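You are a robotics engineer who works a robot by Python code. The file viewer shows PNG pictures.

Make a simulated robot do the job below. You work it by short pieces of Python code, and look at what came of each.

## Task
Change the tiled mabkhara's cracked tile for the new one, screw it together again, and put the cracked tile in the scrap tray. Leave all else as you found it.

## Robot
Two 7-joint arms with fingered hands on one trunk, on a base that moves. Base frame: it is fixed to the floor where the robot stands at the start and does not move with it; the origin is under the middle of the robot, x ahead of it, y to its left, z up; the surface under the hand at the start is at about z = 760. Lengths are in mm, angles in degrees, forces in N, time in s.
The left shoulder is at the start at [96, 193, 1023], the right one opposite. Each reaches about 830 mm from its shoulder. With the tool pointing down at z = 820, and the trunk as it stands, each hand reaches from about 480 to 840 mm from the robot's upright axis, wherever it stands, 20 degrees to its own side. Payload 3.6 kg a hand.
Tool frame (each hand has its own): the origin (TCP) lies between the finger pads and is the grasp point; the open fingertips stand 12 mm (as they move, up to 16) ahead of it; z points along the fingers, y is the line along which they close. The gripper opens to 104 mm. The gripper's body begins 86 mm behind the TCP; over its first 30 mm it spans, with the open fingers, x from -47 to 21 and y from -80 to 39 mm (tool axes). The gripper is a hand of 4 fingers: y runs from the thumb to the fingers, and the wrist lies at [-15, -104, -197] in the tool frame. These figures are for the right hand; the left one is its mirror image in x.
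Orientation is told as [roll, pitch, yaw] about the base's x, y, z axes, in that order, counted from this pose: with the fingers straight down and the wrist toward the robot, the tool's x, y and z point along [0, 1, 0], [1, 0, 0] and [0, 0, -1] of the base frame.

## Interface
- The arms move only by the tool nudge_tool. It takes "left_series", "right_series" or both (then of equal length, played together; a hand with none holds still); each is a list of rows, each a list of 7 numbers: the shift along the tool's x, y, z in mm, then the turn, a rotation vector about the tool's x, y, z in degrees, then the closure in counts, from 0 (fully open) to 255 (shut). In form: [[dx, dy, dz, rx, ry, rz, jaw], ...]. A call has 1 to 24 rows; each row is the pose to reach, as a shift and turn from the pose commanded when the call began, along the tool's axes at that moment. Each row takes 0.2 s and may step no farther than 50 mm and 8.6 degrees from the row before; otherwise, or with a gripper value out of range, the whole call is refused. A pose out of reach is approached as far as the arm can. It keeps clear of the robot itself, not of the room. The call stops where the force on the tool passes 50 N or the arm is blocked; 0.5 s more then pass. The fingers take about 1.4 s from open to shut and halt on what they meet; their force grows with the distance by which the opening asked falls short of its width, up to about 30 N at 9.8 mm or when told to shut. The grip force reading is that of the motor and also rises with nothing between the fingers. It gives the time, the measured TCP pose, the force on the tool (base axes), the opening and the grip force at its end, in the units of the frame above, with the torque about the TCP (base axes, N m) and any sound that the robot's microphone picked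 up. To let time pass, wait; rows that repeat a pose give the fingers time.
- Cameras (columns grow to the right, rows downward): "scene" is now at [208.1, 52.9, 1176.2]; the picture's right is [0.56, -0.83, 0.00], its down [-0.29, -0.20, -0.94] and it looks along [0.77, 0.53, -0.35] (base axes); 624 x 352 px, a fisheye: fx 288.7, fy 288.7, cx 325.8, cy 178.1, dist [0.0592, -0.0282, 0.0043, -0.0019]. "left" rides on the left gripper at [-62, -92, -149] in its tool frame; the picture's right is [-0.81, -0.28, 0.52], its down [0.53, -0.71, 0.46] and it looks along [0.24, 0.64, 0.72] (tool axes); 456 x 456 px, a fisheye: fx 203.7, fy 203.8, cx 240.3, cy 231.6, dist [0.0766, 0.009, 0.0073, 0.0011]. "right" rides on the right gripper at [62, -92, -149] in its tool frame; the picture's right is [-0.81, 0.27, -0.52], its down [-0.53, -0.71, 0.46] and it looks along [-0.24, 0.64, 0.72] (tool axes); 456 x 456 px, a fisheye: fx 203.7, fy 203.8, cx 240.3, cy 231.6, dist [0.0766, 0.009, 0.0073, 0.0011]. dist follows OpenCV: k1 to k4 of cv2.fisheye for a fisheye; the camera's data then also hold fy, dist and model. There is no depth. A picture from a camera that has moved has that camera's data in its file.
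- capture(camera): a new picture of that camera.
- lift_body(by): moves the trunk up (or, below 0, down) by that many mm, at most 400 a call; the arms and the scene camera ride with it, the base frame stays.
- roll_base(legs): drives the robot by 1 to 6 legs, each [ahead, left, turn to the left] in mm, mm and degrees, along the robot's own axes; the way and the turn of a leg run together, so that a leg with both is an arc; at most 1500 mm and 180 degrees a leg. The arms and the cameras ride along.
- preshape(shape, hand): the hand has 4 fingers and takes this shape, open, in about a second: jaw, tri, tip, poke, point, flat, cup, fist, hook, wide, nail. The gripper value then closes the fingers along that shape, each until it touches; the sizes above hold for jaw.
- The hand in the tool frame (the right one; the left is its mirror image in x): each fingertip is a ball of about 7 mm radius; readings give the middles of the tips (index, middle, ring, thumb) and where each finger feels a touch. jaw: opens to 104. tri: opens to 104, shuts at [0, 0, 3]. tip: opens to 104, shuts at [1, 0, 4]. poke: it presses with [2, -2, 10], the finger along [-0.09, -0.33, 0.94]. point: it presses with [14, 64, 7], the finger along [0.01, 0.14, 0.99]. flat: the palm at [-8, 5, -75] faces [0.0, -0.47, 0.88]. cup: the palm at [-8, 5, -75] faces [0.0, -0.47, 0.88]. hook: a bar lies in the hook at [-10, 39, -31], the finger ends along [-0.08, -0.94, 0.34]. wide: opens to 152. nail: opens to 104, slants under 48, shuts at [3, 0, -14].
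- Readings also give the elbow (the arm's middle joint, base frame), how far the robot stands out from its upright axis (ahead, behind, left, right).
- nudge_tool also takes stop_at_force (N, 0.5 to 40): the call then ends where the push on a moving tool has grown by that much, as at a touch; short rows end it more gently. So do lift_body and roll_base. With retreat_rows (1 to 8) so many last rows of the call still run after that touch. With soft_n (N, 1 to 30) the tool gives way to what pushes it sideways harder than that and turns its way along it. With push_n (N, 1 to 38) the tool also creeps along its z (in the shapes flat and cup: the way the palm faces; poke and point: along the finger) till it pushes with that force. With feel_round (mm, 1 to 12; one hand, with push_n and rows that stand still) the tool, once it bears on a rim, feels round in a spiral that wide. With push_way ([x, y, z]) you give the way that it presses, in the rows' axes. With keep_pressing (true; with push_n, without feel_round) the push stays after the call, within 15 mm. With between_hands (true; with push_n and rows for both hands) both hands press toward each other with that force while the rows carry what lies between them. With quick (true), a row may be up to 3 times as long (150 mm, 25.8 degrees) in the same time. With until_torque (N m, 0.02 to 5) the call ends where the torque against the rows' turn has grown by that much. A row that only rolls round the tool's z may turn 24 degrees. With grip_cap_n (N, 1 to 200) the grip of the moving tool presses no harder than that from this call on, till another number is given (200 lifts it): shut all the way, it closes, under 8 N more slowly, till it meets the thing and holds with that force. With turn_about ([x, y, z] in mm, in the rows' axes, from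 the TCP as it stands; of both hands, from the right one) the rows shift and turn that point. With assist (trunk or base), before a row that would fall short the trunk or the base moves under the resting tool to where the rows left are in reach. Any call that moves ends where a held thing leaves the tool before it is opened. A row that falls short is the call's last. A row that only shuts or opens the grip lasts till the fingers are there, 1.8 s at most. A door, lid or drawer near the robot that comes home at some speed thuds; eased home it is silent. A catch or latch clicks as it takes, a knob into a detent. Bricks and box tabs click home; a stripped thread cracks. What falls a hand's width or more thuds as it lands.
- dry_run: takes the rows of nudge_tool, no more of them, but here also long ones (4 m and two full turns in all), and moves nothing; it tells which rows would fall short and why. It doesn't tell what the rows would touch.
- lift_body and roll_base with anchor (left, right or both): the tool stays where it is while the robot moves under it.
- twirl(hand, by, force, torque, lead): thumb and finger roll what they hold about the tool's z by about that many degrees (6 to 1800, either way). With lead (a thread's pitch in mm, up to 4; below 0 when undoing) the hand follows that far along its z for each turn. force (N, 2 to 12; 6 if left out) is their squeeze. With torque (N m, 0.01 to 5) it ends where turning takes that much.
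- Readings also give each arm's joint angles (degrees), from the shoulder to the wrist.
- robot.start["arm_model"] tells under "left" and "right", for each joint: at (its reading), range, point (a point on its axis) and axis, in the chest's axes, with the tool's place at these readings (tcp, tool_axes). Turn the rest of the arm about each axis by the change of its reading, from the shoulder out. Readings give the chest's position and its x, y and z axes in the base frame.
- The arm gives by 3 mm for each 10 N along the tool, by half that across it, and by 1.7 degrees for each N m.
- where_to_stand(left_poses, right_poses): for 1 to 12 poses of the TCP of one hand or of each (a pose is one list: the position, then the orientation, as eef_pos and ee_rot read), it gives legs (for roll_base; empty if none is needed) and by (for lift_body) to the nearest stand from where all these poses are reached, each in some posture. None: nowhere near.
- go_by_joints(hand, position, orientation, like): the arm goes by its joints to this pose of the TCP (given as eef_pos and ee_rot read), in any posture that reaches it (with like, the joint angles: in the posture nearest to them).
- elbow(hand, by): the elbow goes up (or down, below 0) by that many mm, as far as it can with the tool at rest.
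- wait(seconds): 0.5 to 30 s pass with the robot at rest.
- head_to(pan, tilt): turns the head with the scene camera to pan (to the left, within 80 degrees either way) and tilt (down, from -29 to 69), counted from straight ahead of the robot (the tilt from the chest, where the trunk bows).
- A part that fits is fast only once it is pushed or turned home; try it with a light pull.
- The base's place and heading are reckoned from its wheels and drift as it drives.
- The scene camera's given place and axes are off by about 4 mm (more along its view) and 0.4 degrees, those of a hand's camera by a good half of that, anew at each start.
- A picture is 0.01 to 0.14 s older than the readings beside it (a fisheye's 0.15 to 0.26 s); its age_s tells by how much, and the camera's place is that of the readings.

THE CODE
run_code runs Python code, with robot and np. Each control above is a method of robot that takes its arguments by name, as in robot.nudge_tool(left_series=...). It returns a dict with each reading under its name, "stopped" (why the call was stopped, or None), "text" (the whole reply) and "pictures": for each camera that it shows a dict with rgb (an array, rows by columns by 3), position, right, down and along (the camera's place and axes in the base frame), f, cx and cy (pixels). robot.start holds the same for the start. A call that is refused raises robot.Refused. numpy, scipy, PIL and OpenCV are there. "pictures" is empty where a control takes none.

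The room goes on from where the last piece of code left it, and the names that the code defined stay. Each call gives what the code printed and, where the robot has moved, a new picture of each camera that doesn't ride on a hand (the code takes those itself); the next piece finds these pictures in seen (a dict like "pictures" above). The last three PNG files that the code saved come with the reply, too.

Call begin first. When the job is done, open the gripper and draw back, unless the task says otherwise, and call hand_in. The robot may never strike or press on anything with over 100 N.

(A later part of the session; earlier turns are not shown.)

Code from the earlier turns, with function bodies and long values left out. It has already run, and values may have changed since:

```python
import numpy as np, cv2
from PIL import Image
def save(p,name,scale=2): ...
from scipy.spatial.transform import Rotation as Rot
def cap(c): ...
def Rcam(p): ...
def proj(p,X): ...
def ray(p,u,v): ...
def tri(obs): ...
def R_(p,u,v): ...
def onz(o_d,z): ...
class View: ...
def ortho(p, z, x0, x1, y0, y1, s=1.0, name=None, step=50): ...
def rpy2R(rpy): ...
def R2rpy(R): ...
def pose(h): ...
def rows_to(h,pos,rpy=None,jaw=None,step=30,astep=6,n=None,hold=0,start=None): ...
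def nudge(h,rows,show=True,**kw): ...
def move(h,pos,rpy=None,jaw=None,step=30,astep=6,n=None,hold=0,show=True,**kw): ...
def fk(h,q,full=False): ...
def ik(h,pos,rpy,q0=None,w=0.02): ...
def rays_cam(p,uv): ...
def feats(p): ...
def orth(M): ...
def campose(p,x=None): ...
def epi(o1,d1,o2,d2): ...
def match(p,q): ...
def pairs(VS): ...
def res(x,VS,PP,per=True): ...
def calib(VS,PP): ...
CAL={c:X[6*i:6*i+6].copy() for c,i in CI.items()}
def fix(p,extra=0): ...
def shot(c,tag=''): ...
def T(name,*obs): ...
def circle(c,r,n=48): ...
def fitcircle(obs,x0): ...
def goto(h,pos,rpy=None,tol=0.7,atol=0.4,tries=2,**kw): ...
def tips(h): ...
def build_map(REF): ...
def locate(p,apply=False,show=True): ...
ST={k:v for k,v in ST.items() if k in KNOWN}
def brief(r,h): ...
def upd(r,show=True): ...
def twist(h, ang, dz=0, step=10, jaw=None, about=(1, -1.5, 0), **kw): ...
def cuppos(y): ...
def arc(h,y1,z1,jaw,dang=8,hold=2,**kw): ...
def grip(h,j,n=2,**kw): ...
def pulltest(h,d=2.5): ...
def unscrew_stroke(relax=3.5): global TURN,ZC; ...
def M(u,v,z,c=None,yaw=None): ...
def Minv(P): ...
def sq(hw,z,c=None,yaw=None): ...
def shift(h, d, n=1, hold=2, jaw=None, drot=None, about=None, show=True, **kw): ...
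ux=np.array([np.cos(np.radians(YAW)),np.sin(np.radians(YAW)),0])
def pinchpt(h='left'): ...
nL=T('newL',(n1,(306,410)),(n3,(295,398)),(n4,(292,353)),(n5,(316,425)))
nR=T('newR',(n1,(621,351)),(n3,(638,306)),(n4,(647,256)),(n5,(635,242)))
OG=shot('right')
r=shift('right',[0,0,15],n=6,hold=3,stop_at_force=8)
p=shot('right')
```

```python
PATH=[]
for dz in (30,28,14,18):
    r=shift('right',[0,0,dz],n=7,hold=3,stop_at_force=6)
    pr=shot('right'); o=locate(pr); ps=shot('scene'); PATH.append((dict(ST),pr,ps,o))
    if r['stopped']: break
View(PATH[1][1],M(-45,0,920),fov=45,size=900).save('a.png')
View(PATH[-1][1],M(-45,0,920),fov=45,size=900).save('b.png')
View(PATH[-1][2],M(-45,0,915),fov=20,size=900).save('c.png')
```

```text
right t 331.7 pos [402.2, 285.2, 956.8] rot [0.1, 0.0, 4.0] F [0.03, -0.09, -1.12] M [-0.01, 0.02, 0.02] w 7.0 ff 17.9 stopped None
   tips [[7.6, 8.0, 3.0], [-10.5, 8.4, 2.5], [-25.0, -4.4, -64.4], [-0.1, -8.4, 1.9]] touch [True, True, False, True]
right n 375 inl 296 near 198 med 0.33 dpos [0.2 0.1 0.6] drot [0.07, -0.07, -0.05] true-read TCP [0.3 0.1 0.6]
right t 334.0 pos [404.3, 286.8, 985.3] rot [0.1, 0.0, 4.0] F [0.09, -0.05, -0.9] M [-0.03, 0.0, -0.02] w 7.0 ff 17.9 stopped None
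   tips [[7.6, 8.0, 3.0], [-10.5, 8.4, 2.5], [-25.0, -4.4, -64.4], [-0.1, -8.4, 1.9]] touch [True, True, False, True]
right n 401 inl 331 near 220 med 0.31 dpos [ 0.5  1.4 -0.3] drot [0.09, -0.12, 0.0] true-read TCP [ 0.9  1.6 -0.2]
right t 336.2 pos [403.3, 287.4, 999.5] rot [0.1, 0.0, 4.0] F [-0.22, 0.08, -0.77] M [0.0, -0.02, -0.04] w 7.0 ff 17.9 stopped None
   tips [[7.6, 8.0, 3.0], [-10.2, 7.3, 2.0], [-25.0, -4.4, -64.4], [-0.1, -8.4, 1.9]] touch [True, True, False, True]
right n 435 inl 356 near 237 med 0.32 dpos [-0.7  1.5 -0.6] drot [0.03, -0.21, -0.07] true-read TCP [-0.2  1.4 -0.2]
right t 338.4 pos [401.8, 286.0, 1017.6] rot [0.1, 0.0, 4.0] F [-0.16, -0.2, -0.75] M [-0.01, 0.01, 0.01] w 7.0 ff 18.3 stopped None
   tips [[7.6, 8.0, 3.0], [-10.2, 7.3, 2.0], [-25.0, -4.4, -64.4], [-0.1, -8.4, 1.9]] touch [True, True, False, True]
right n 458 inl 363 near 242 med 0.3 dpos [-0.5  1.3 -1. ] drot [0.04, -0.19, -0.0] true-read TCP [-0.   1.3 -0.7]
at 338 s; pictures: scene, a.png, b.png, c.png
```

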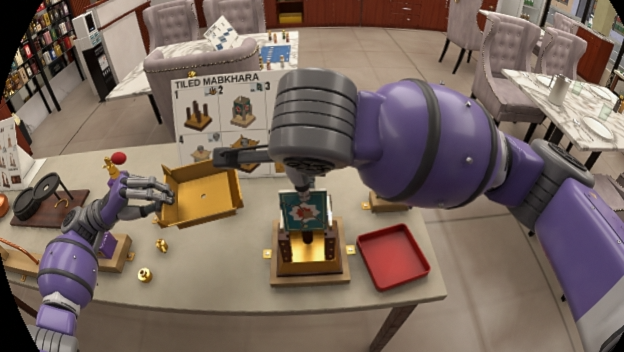

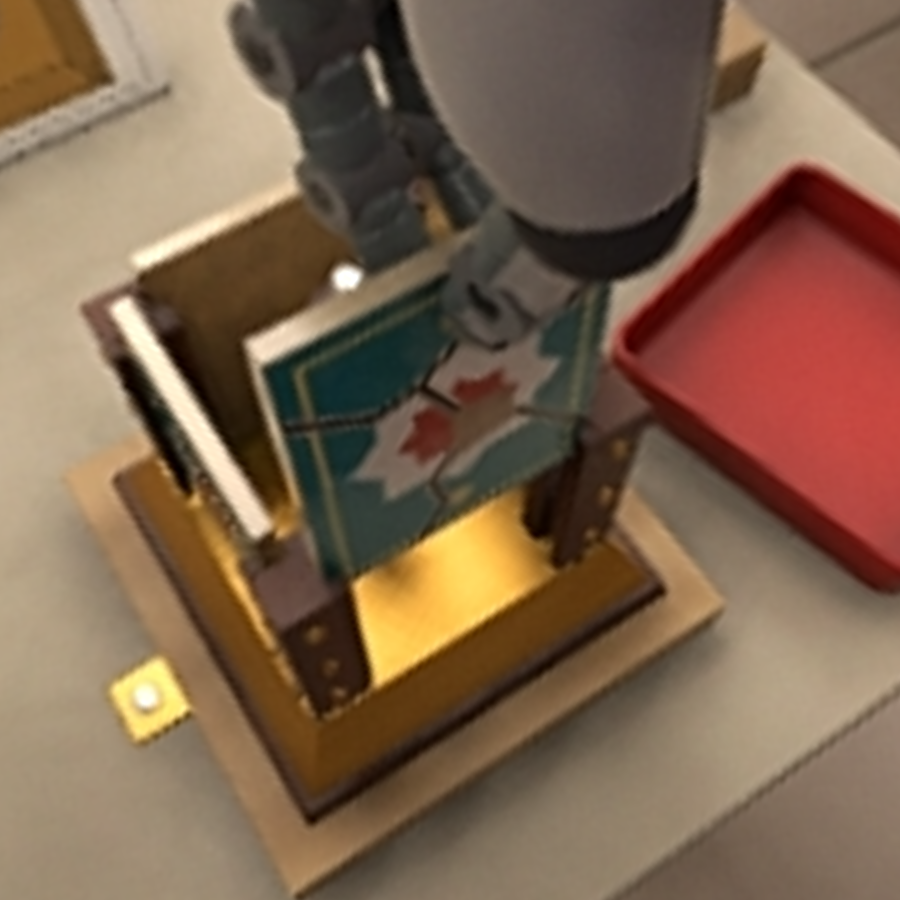

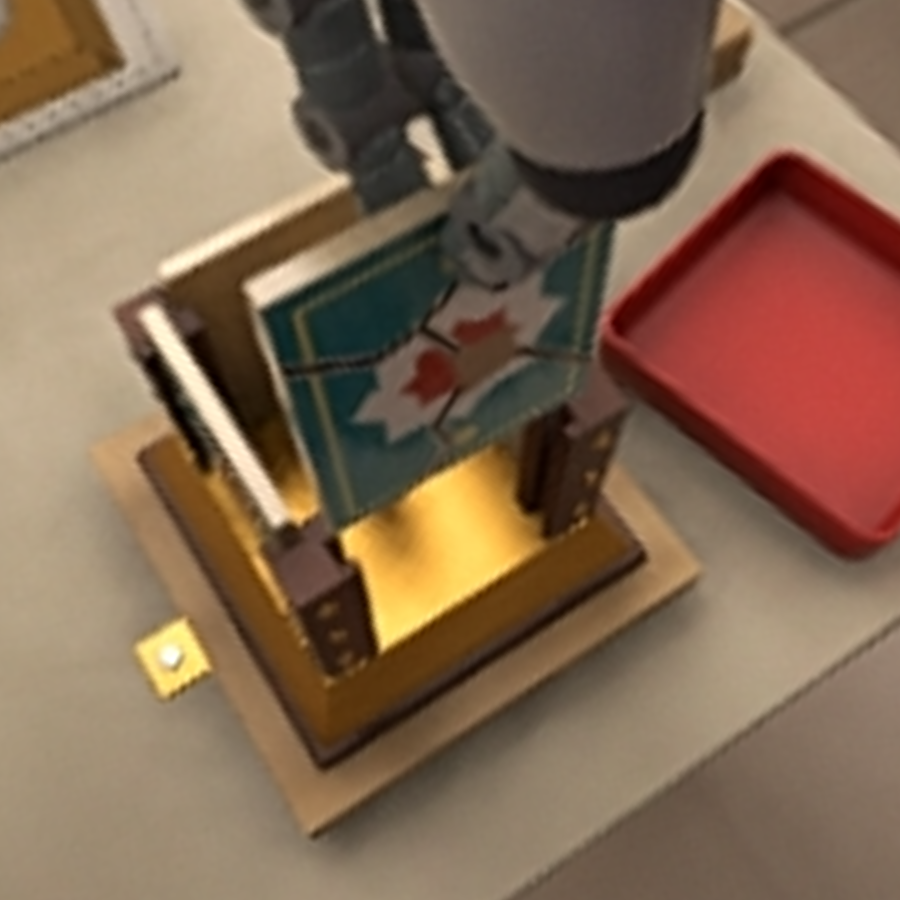

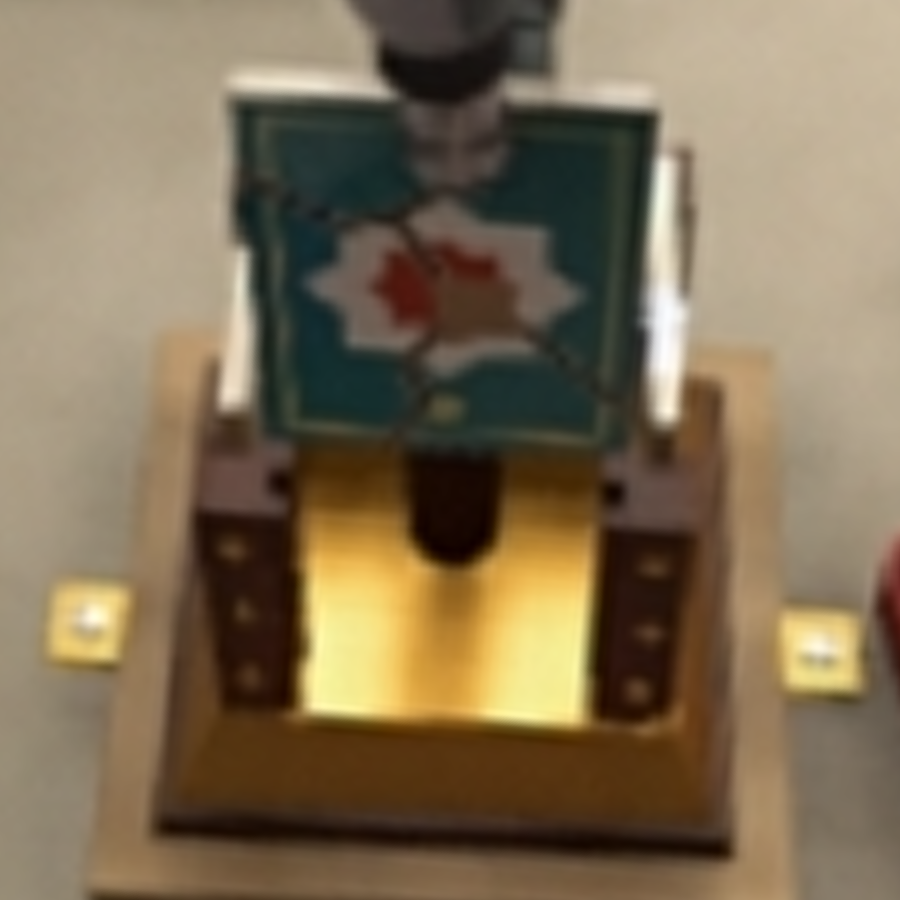

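```python
TY=17.0; tu=np.array([np.cos(np.radians(TY)),np.sin(np.radians(TY)),0]); tv=np.array([-tu[1],tu[0],0]); TC=np.array([430,100,0.])
shift('right',[0,0,25],n=3,hold=0)
E=TC+tu*48
move('right',[E[0]-20,E[1]-10,1030],[0,0,TY],step=20)
move('right',[E[0],E[1],885],[0,0,TY],step=20,hold=2)
p=shot('scene'); locate(p,True); t1=View(p,[440,105,790],fov=24,size=900).save('a.png')
p=shot('right'); locate(p,True); t2=View(p,[440,105,790],fov=60,size=900).save('b.png')
rows=[[0,0,27,0,0,0,255]]
P,Rr=pose('right')
for a in (15,30,45,55,62):
    Rn=rpy2R([0,-a,TY]); Pn=np.array([E[0],E[1],763])-Rn[:,2]*96
    rows.append([*map(float,Rr.T@(Pn-P)),*map(float,Rot.from_matrix(Rr.T@Rn).as_rotvec(degrees=True)),255])
print(robot.dry_run(right_series=rows)['text'])
brief(ST,'left')
```

```text
right t 339.4 pos [402.8, 285.8, 1042.4] rot [0.1, -0.1, 4.0] F [0.3, 0.6, -2.0] M [0.01, 0.0, -0.03] w 7.0 ff 18.4 stopped None
   tips [[7.6, 8.0, 3.0], [-10.2, 7.3, 2.0], [-25.0, -4.4, -64.4], [-0.1, -8.4, 1.9]] touch [True, True, False, True]
right t 341.8 pos [455.0, 104.4, 1031.3] rot [0.2, 0.3, 16.8] F [0.1, 0.0, -0.5] M [-0.02, 0.0, 0.02] w 7.3 ff 17.9 stopped None
   tips [[7.6, 8.0, 3.0], [-10.2, 7.3, 2.0], [-25.0, -4.4, -64.4], [-0.1, -8.4, 1.9]] touch [True, True, False, True]
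right t 344.2 pos [476.7, 113.4, 883.5] rot [-0.1, 0.0, 17.2] F [-0.12, -0.19, -0.85] M [0.02, 0.04, -0.01] w 5.5 ff 18.0 stopped None
   tips [[7.2, 7.8, 3.1], [-8.7, 8.7, 2.5], [-25.0, -4.4, -64.4], [-0.1, -8.4, 1.9]] touch [True, True, False, True]
scene n 415 inl 339 near 228 med 0.24 dpos [-0.3 -0.5  0.4] drot [0.0, -0.01, -0.08] true-read TCP None
right n 411 inl 316 near 195 med 0.38 dpos [ 0.6  2.1 -0.4] drot [0.13, -0.05, 0.08] true-read TCP [ 0.7  2.6 -0.4]
every row is in reach
right fingertips at the last pose, as now bent (base frame): [[399.0, 99.0, 813.0], [403.0, 83.0, 814.0], [345.0, 49.0, 834.0], [393.0, 89.0, 800.0]]
left t 344.2 pos [413.2, 538.3, 978.8] rot [3.8, -69.2, -73.7] F [0.21, -0.38, -2.45] M [0.14, 0.05, 0.01] w 3.1 ff 29.5 stopped None
   tips [[-8.0, 7.5, 2.7], [8.4, 7.5, 2.8], [25.4, -4.1, -66.0], [-1.1, -5.2, 0.9]] touch [True, True, False, True]
at 344 s; pictures: scene, a.png, b.png
```

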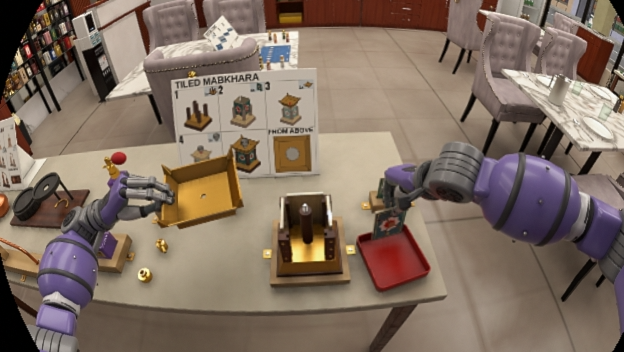

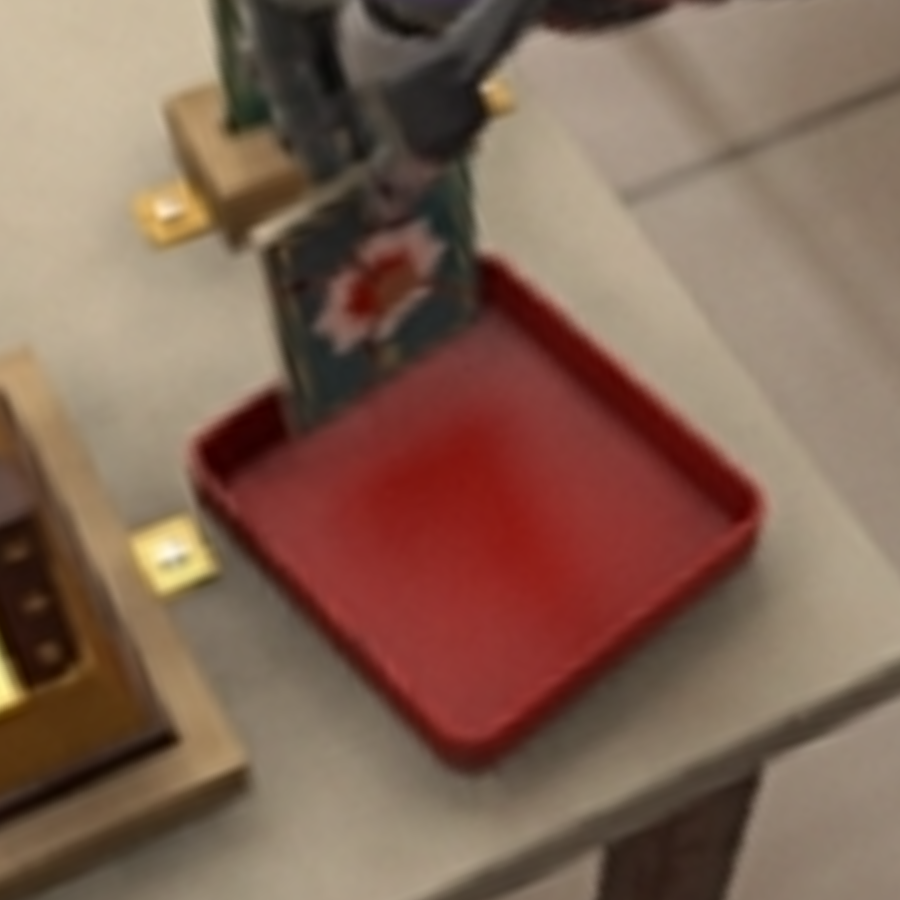

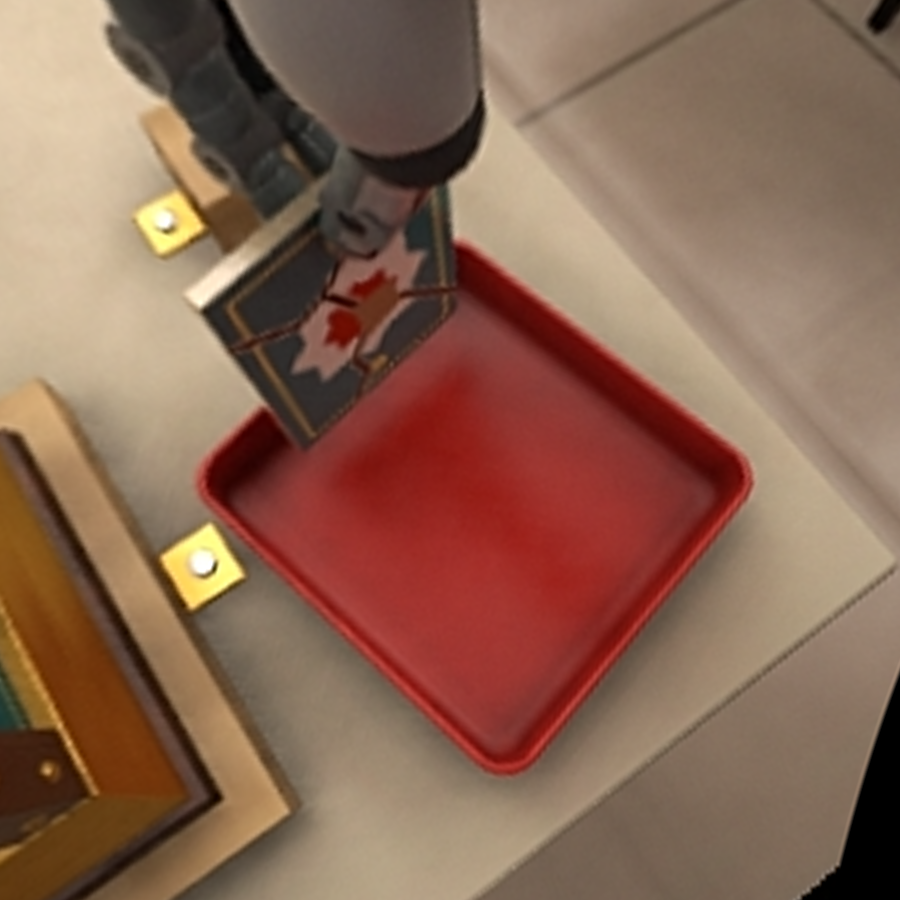

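```python
def TT(P): d=P-TC; return np.array([d@tu,d@tv,P[2]])
for n,a,b in [('trayFL',(190,452),(197,480)),('trayNR',(766,503),(753,478)),('trayNL',(462,753),(505,774)),('tileBL',(296,437),(306,451)),('tileBR',(481,314),(457,316))]:
    print('     ',TT(T(n,(t1,a),(t2,b))))
r=shift('right',[0,0,-34],n=17,hold=1,stop_at_force=2)
p=shot('right'); View(p,[440,105,790],fov=60,size=900).save('b.png')
```

```text
trayFL [472.2 180.1 789.9] [0.4, 0.4]
      [ 63.8  64.2 789.9]
trayNR [381.9  24.8 790.7] [1.0, 1.0]
      [-68.  -57.8 790.7]
trayNL [346.8 141.5 781.3] [0.4, 0.4]
      [-67.5  64.  781.3]
tileBL [465.1 146.2 787. ] [0.8, 0.8]
      [ 47.1  33.9 787. ]
tileBR [472.6  81.3 807.5] [1.5, 1.5]
      [ 35.3 -30.3 807.5]
right t 347.4 pos [475.7, 113.8, 859.8] rot [-0.1, 0.0, 17.2] F [0.5, -0.4, -1.2] M [0.03, 0.0, 0.02] w 5.4 ff 17.8 stopped stopped in row 14 (right hand): the force on the tool changed by as much as was asked; the commanded pose now lies on the row's line, as far along as the tool got
   tips [[7.2, 7.8, 3.1], [-8.7, 8.4, 2.5], [-25.0, -4.4, -64.4], [0.7, -7.5, 2.2]] touch [True, True, False, True]
   extra {'stopped in row 14 (right hand)': "the force on the tool changed by as much as was asked; the commanded pose now lies on the row's line, as far along as the tool got"}
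at 347 s; pictures: scene, b.png
```

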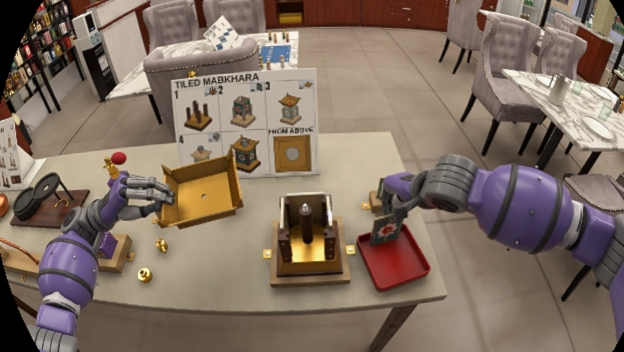

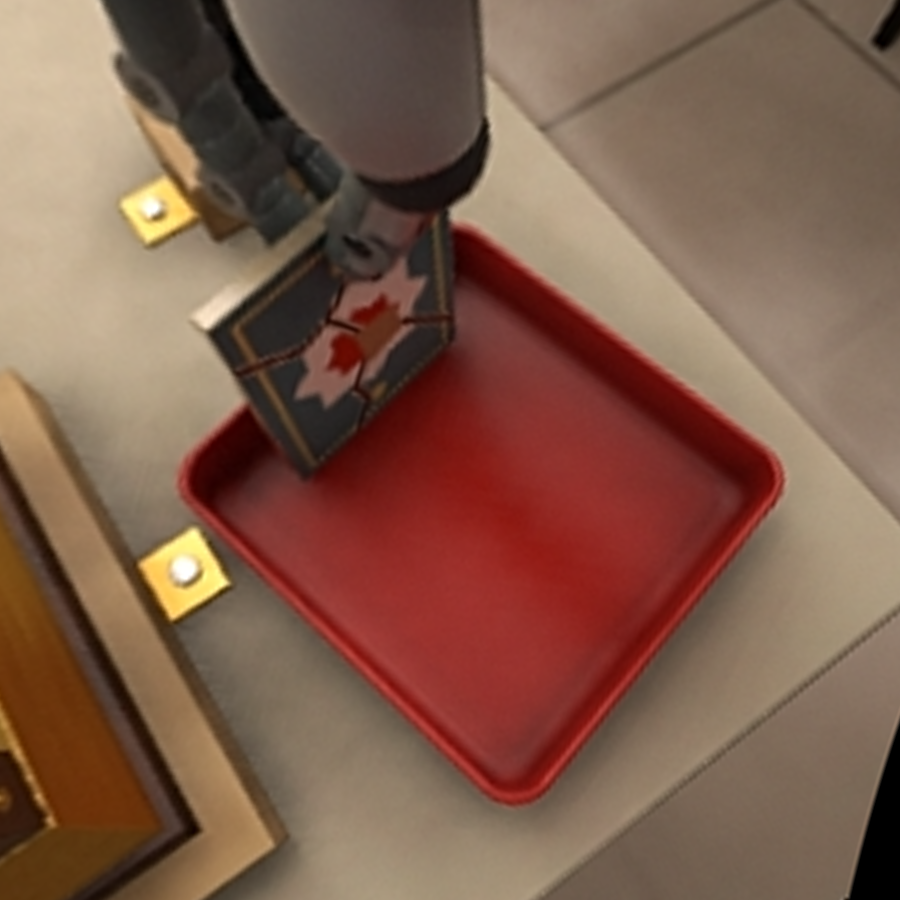

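```python
P,Rr=pose('right'); EB=P+Rr[:,2]*96.5
r=shift('right',[0,0,1.5],n=15,hold=1,drot=-45*tv,about=EB,stop_at_force=5)
print(r['right_joint angles'],r['right_elbow'],r['chest position']); brief(r,'left')
p=shot('right'); View(p,[430,100,785],fov=70,size=900).save('b.png')
p=shot('scene'); View(p,[400,100,800],fov=30,size=900).save('a.png')
```

```text
right t 350.9 pos [409.8, 93.6, 833.5] rot [-0.4, -45.0, 17.3] F [0.4, -0.1, 0.3] M [-0.01, -0.03, 0.0] w 5.4 ff 17.7 stopped None
   tips [[7.2, 7.8, 3.1], [-8.7, 8.4, 2.5], [-25.0, -4.4, -64.4], [0.7, -7.5, 2.2]] touch [True, True, False, True]
[31.4, 56.5, -59.1, 112.9, -68.8, -39.5, 114.8] [49.8, -183.5, 1029.1] [-10.4, 253.2, 1227.0]
left t 350.9 pos [413.1, 538.3, 978.9] rot [3.8, -69.2, -73.7] F [-0.6, -0.9, -2.6] M [0.11, 0.04, -0.02] w 3.1 ff 30.6 stopped None
   tips [[-8.0, 7.5, 2.7], [8.4, 7.5, 2.8], [25.4, -4.1, -66.0], [-1.1, -5.2, 0.9]] touch [True, True, False, True]
at 351 s; pictures: scene, b.png, a.png
```

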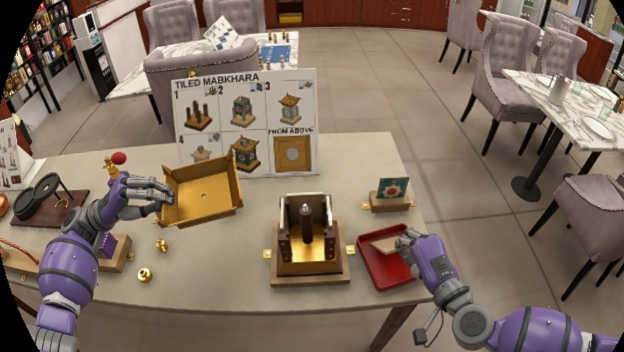

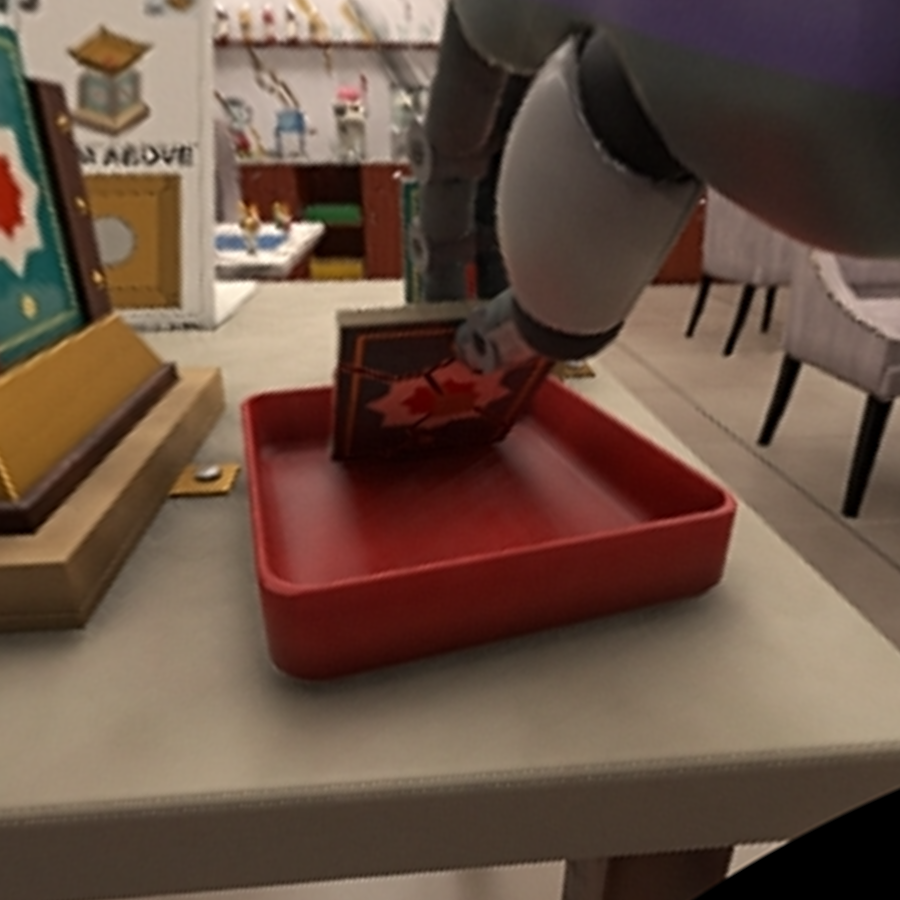

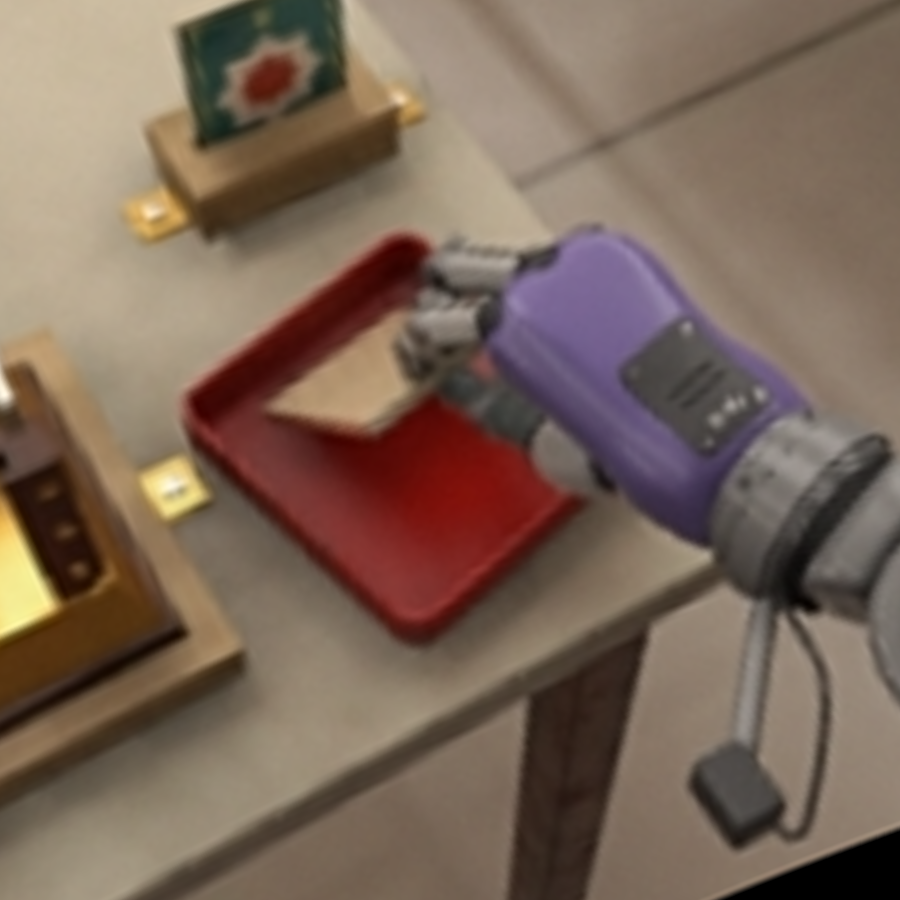

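```python
vv=View(p,[400,100,800],fov=30,size=900); locate(p,True); vv=View(p,[400,100,800],fov=30,size=900)
print('bottom corner',TT(onz(vv.ray(268,408),766)),'top',TT(pose('right')[0]))
P,Rr=pose('right'); EB=P+Rr[:,2]*96.5
r=shift('right',tu*5+[0,0,0.5],n=8,hold=2,drot=-16*tv,about=EB,stop_at_force=4)
print(r['right_joint angles'],TT(pose('right')[0]))
p=shot('right'); View(p,[430,100,785],fov=70,size=900).save('b.png')
p=shot('scene'); View(p,[400,100,800],fov=30,size=900).save('a.png')
```

```text
scene n 427 inl 350 near 234 med 0.22 dpos [-0.  -0.3  0.1] drot [-0.01, -0.01, -0.09] true-read TCP None
bottom corner [ 52.2  33.7 766. ] top [-21.2  -0.2 833.5]
right t 353.2 pos [401.2, 91.8, 811.6] rot [-0.2, -61.2, 17.3] F [-0.08, -0.5, -0.3] M [0.0, -0.01, 0.01] w 5.4 ff 18.0 stopped None
   tips [[7.2, 7.8, 3.1], [-8.7, 8.4, 2.5], [-25.0, -4.4, -64.4], [0.7, -7.5, 2.2]] touch [True, True, False, True]
[28.8, 49.1, -63.0, 95.9, -103.7, -54.0, 143.3] [-29.9   0.6 811.6]
at 353 s; pictures: scene, b.png, a.png
```

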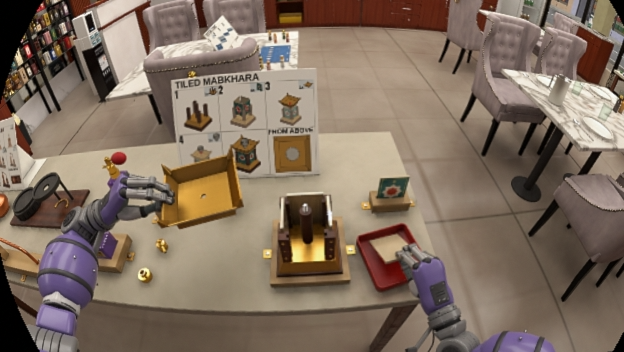

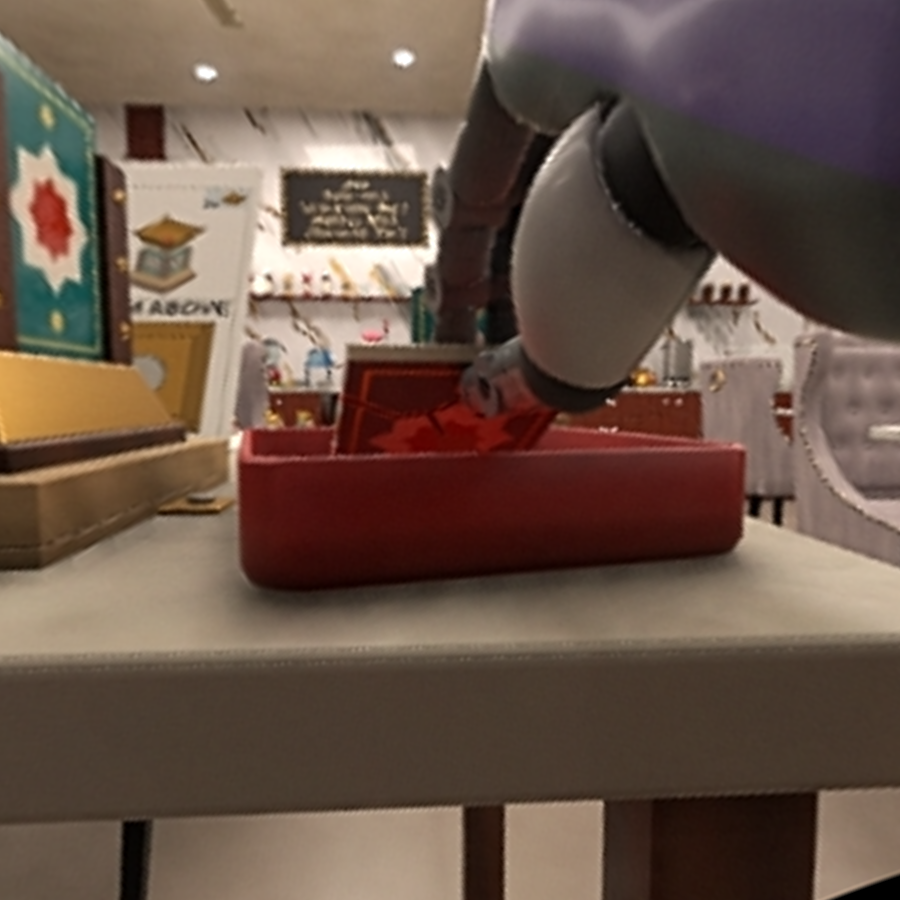

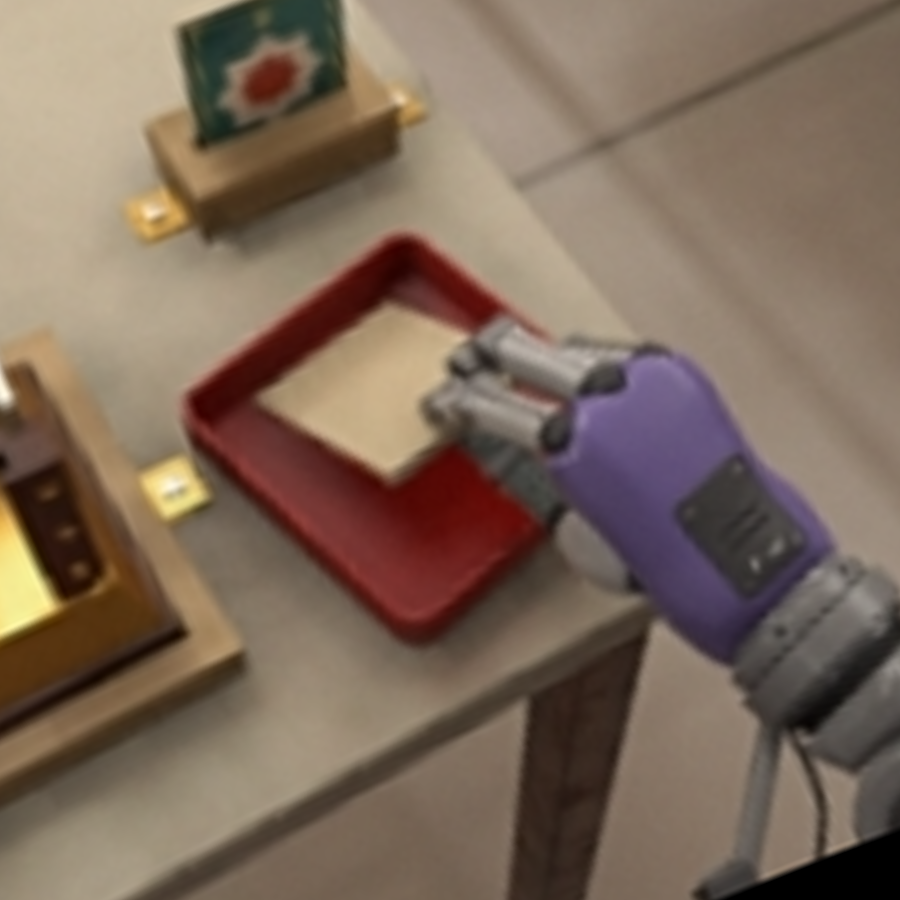

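```python
r=nudge('right',[[0,0,0,0,0,0,j] for j in (238,228,218)])
r=shift('right',-tu*22+[0,0,1],n=2,hold=2)
print([l for l in r['text'].split('\n') if 'sound' in l or 'thud' in l or 'hear' in l])
p=shot('scene'); View(p,[400,100,800],fov=30,size=900).save('a.png')
```

```text
right t 354.5 pos [401.2, 91.8, 811.4] rot [-0.2, -61.1, 17.3] F [-0.01, -0.02, -0.53] M [-0.01, 0.03, -0.04] w 15.8 ff 0.1 stopped None
   tips [[7.1, 12.1, 2.7], [-8.6, 12.2, 2.5], [-25.0, -4.4, -64.4], [-0.3, -12.8, 1.9]] touch [False, False, False, True]
right t 355.6 pos [379.4, 85.4, 813.6] rot [-0.2, -61.1, 17.3] F [0.11, -0.36, 0.12] M [-0.03, 0.02, 0.0] w 14.0 ff 0.0 stopped None
[]
at 356 s; pictures: scene, a.png
```

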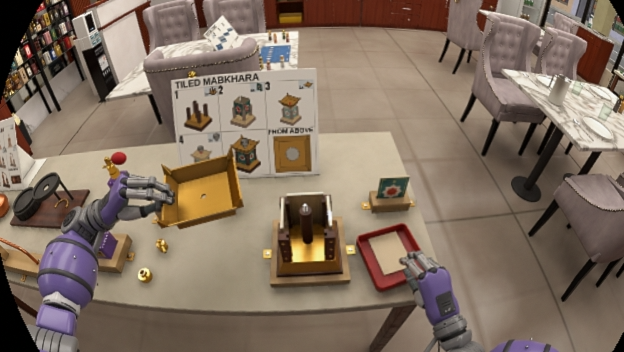

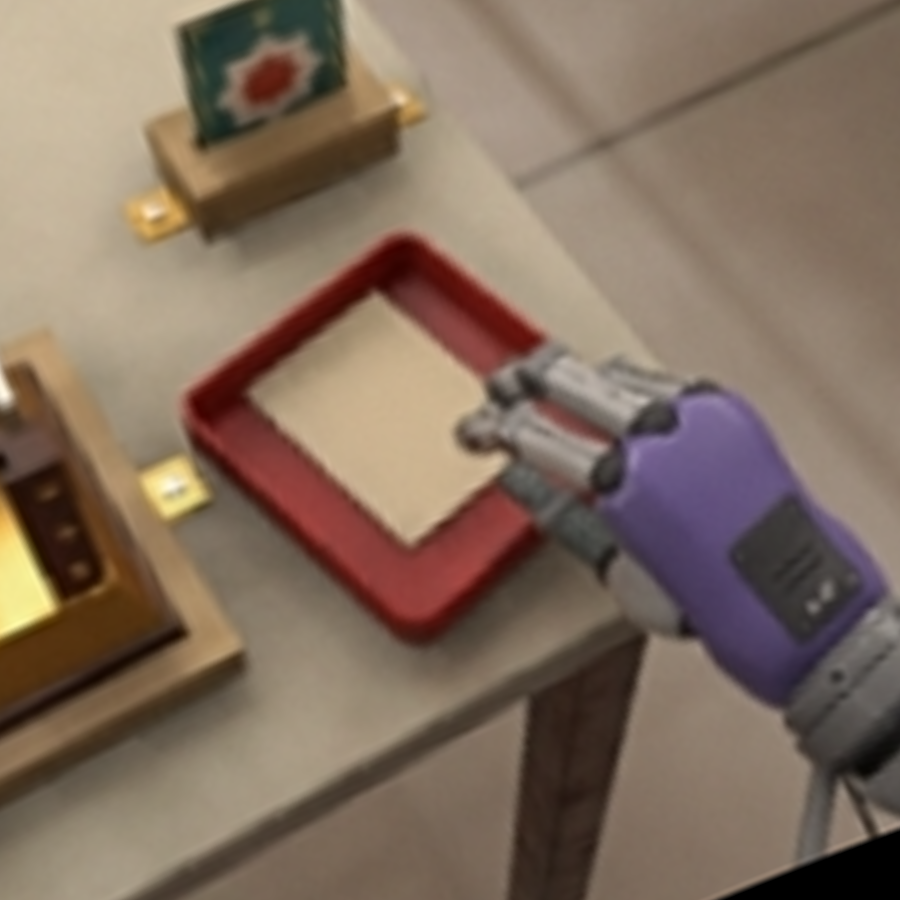

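```python
shift('right',[5,0,25],n=2,hold=0)
move('right',[420,96,860],[0,-45,17],step=20,astep=5)
move('right',[476,112,900],[0,0,17],step=20,astep=4)
print(ST['right_joint angles'])
NTC=np.array([592.8,86.9,864])
goto('right',[NTC[0]-0.5,NTC[1]-2,895],[0,0,4.2],jaw=185,tries=1,step=20)
print(ST['right_joint angles'],ST['right_fingertips'])
p=shot('right'); o=locate(p); pn=p
locate(p,True,False); vn=View(p,NTC,fov=50,size=900).save('a.png',lines=[[nL,nR]])
brief(ST,'left')
```

```text
right t 356.5 pos [385.2, 85.5, 839.0] rot [-0.1, -61.3, 17.3] F [-0.1, 0.0, 0.5] M [-0.02, -0.01, -0.01] w 13.8 ff 0.0 stopped None
right t 357.7 pos [419.0, 96.2, 861.1] rot [0.0, -45.0, 16.8] F [-0.5, 0.7, 0.8] M [0.0, 0.04, -0.01] w 13.8 ff 0.1 stopped None
right t 360.6 pos [477.2, 110.7, 898.2] rot [0.0, 0.1, 16.8] F [0.4, -0.1, -0.3] M [-0.02, -0.01, 0.0] w 13.8 ff 0.0 stopped None
[81.6, 50.4, -72.6, 110.0, 42.8, -62.1, 46.9]
right t 362.8 pos [592.0, 84.9, 895.4] rot [-0.2, -0.1, 4.4] F [0.2, 0.7, 0.0] M [-0.01, 0.01, -0.02] w 27.2 ff 0.0 stopped None
[86.6, 36.6, -70.5, 79.9, 44.5, -59.8, 42.6] [[8.4, 20.1, 3.5], [-9.2, 21.3, 3.9], [-25.0, -7.3, -56.7], [-0.8, -22.1, 4.1]]
right n 207 inl 134 near 55 med 0.57 dpos [-1.3  0.1  0.8] drot [0.21, -0.11, 0.05] true-read TCP [-1.   0.7  0.7]
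left t 362.8 pos [413.1, 538.3, 978.8] rot [3.9, -69.2, -73.6] F [0.5, -0.3, -1.7] M [0.12, 0.05, -0.02] w 3.0 ff 30.6 stopped None
   tips [[-11.2, 6.0, 2.8], [10.1, 6.5, 3.0], [25.4, -4.1, -66.0], [0.8, -4.4, 1.2]] touch [True, True, False, True]
at 363 s; pictures: scene, a.png
```

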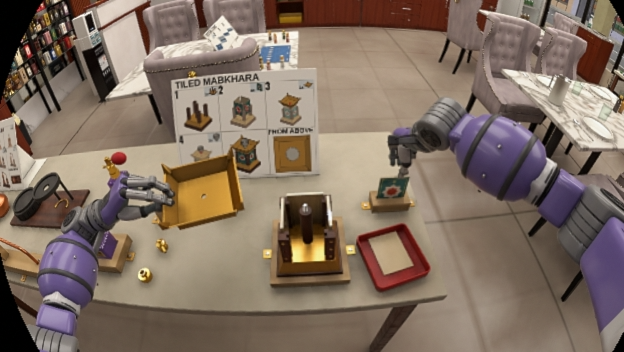

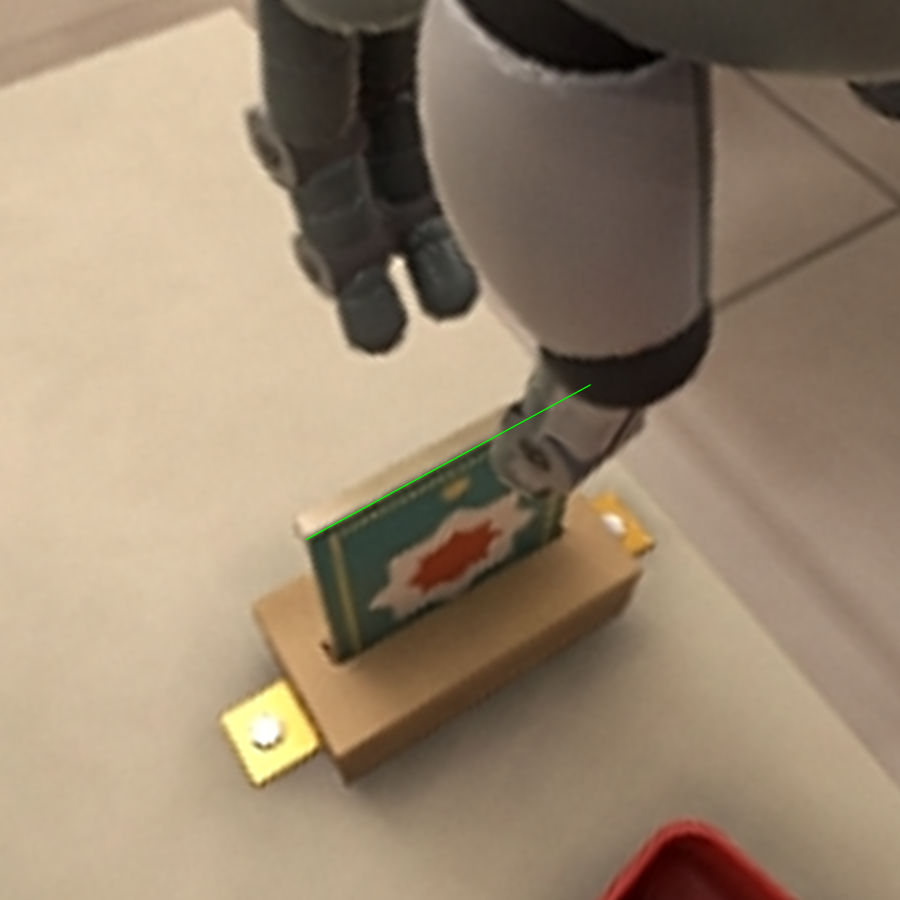

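```python
r=shift('right',[1.3,1.3,-20],n=4,hold=0,stop_at_force=3)
r=shift('right',[0,0,-16.5],n=6,hold=2,stop_at_force=3)
p=shot('right'); locate(p)
for j in (222,238):
    r=grip('right',j,3,grip_cap_n=18,show=False)
r=grip('right',255,4,grip_cap_n=18); print(r.get('right_touch'))
NG=shot('right'); locate(NG)
def toolview(p,h,target,fov,size=900):
    # view fixed in the tool frame (so that two pictures compare directly)
    q=dict(p); k=CAL[h]; 
    return View(p,px=target,fov=fov,size=size,up=-p['down'])
a=toolview(OG,'right',(235,285),45,800).img; b=toolview(NG,'right',(235,285),45,800).img
Image.fromarray(np.hstack([a,b])).save('a.png')
ps=shot('scene')
Image.fromarray(np.hstack([View(PATH[0][2],[440,480,985],fov=26,size=800).img,View(ps,[440,480,985],fov=26,size=800).img])).save('b.png')
```

```text
right t 364.0 pos [593.1, 86.6, 874.3] rot [-0.2, -0.1, 4.4] F [0.7, -0.7, -0.3] M [0.03, -0.02, -0.01] w 27.2 ff 0.1 stopped None
right t 365.7 pos [594.3, 86.5, 858.6] rot [-0.2, -0.1, 4.4] F [0.29, 0.2, -0.26] M [0.04, 0.02, -0.01] w 27.2 ff 0.1 stopped None
right n 157 inl 96 near 35 med 0.58 dpos [-1.8  0.8 -0.4] drot [0.04, -0.19, 0.02] true-read TCP [-1.2  0.9 -0.1]
right t 369.5 pos [594.3, 86.6, 858.5] rot [-0.2, -0.1, 4.4] F [0.12, 0.29, -0.1] M [0.02, -0.01, -0.05] w 6.9 ff 18.7 stopped None
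   tips [[8.0, 9.2, 3.1], [-8.5, 9.0, 2.7], [-25.4, -3.3, -64.7], [0.1, -6.2, 1.6]] touch [True, True, False, True]
[[8.1, 3.6, 2.1], [-9.0, 4.5, 2.6], None, [0.5, -1.7, 2.3]]
right n 160 inl 92 near 35 med 0.6 dpos [-1.7  0.9 -0.3] drot [0.02, -0.2, 0.04] true-read TCP [-1.1  1.   0. ]
at 370 s; pictures: scene, a.png, b.png
```

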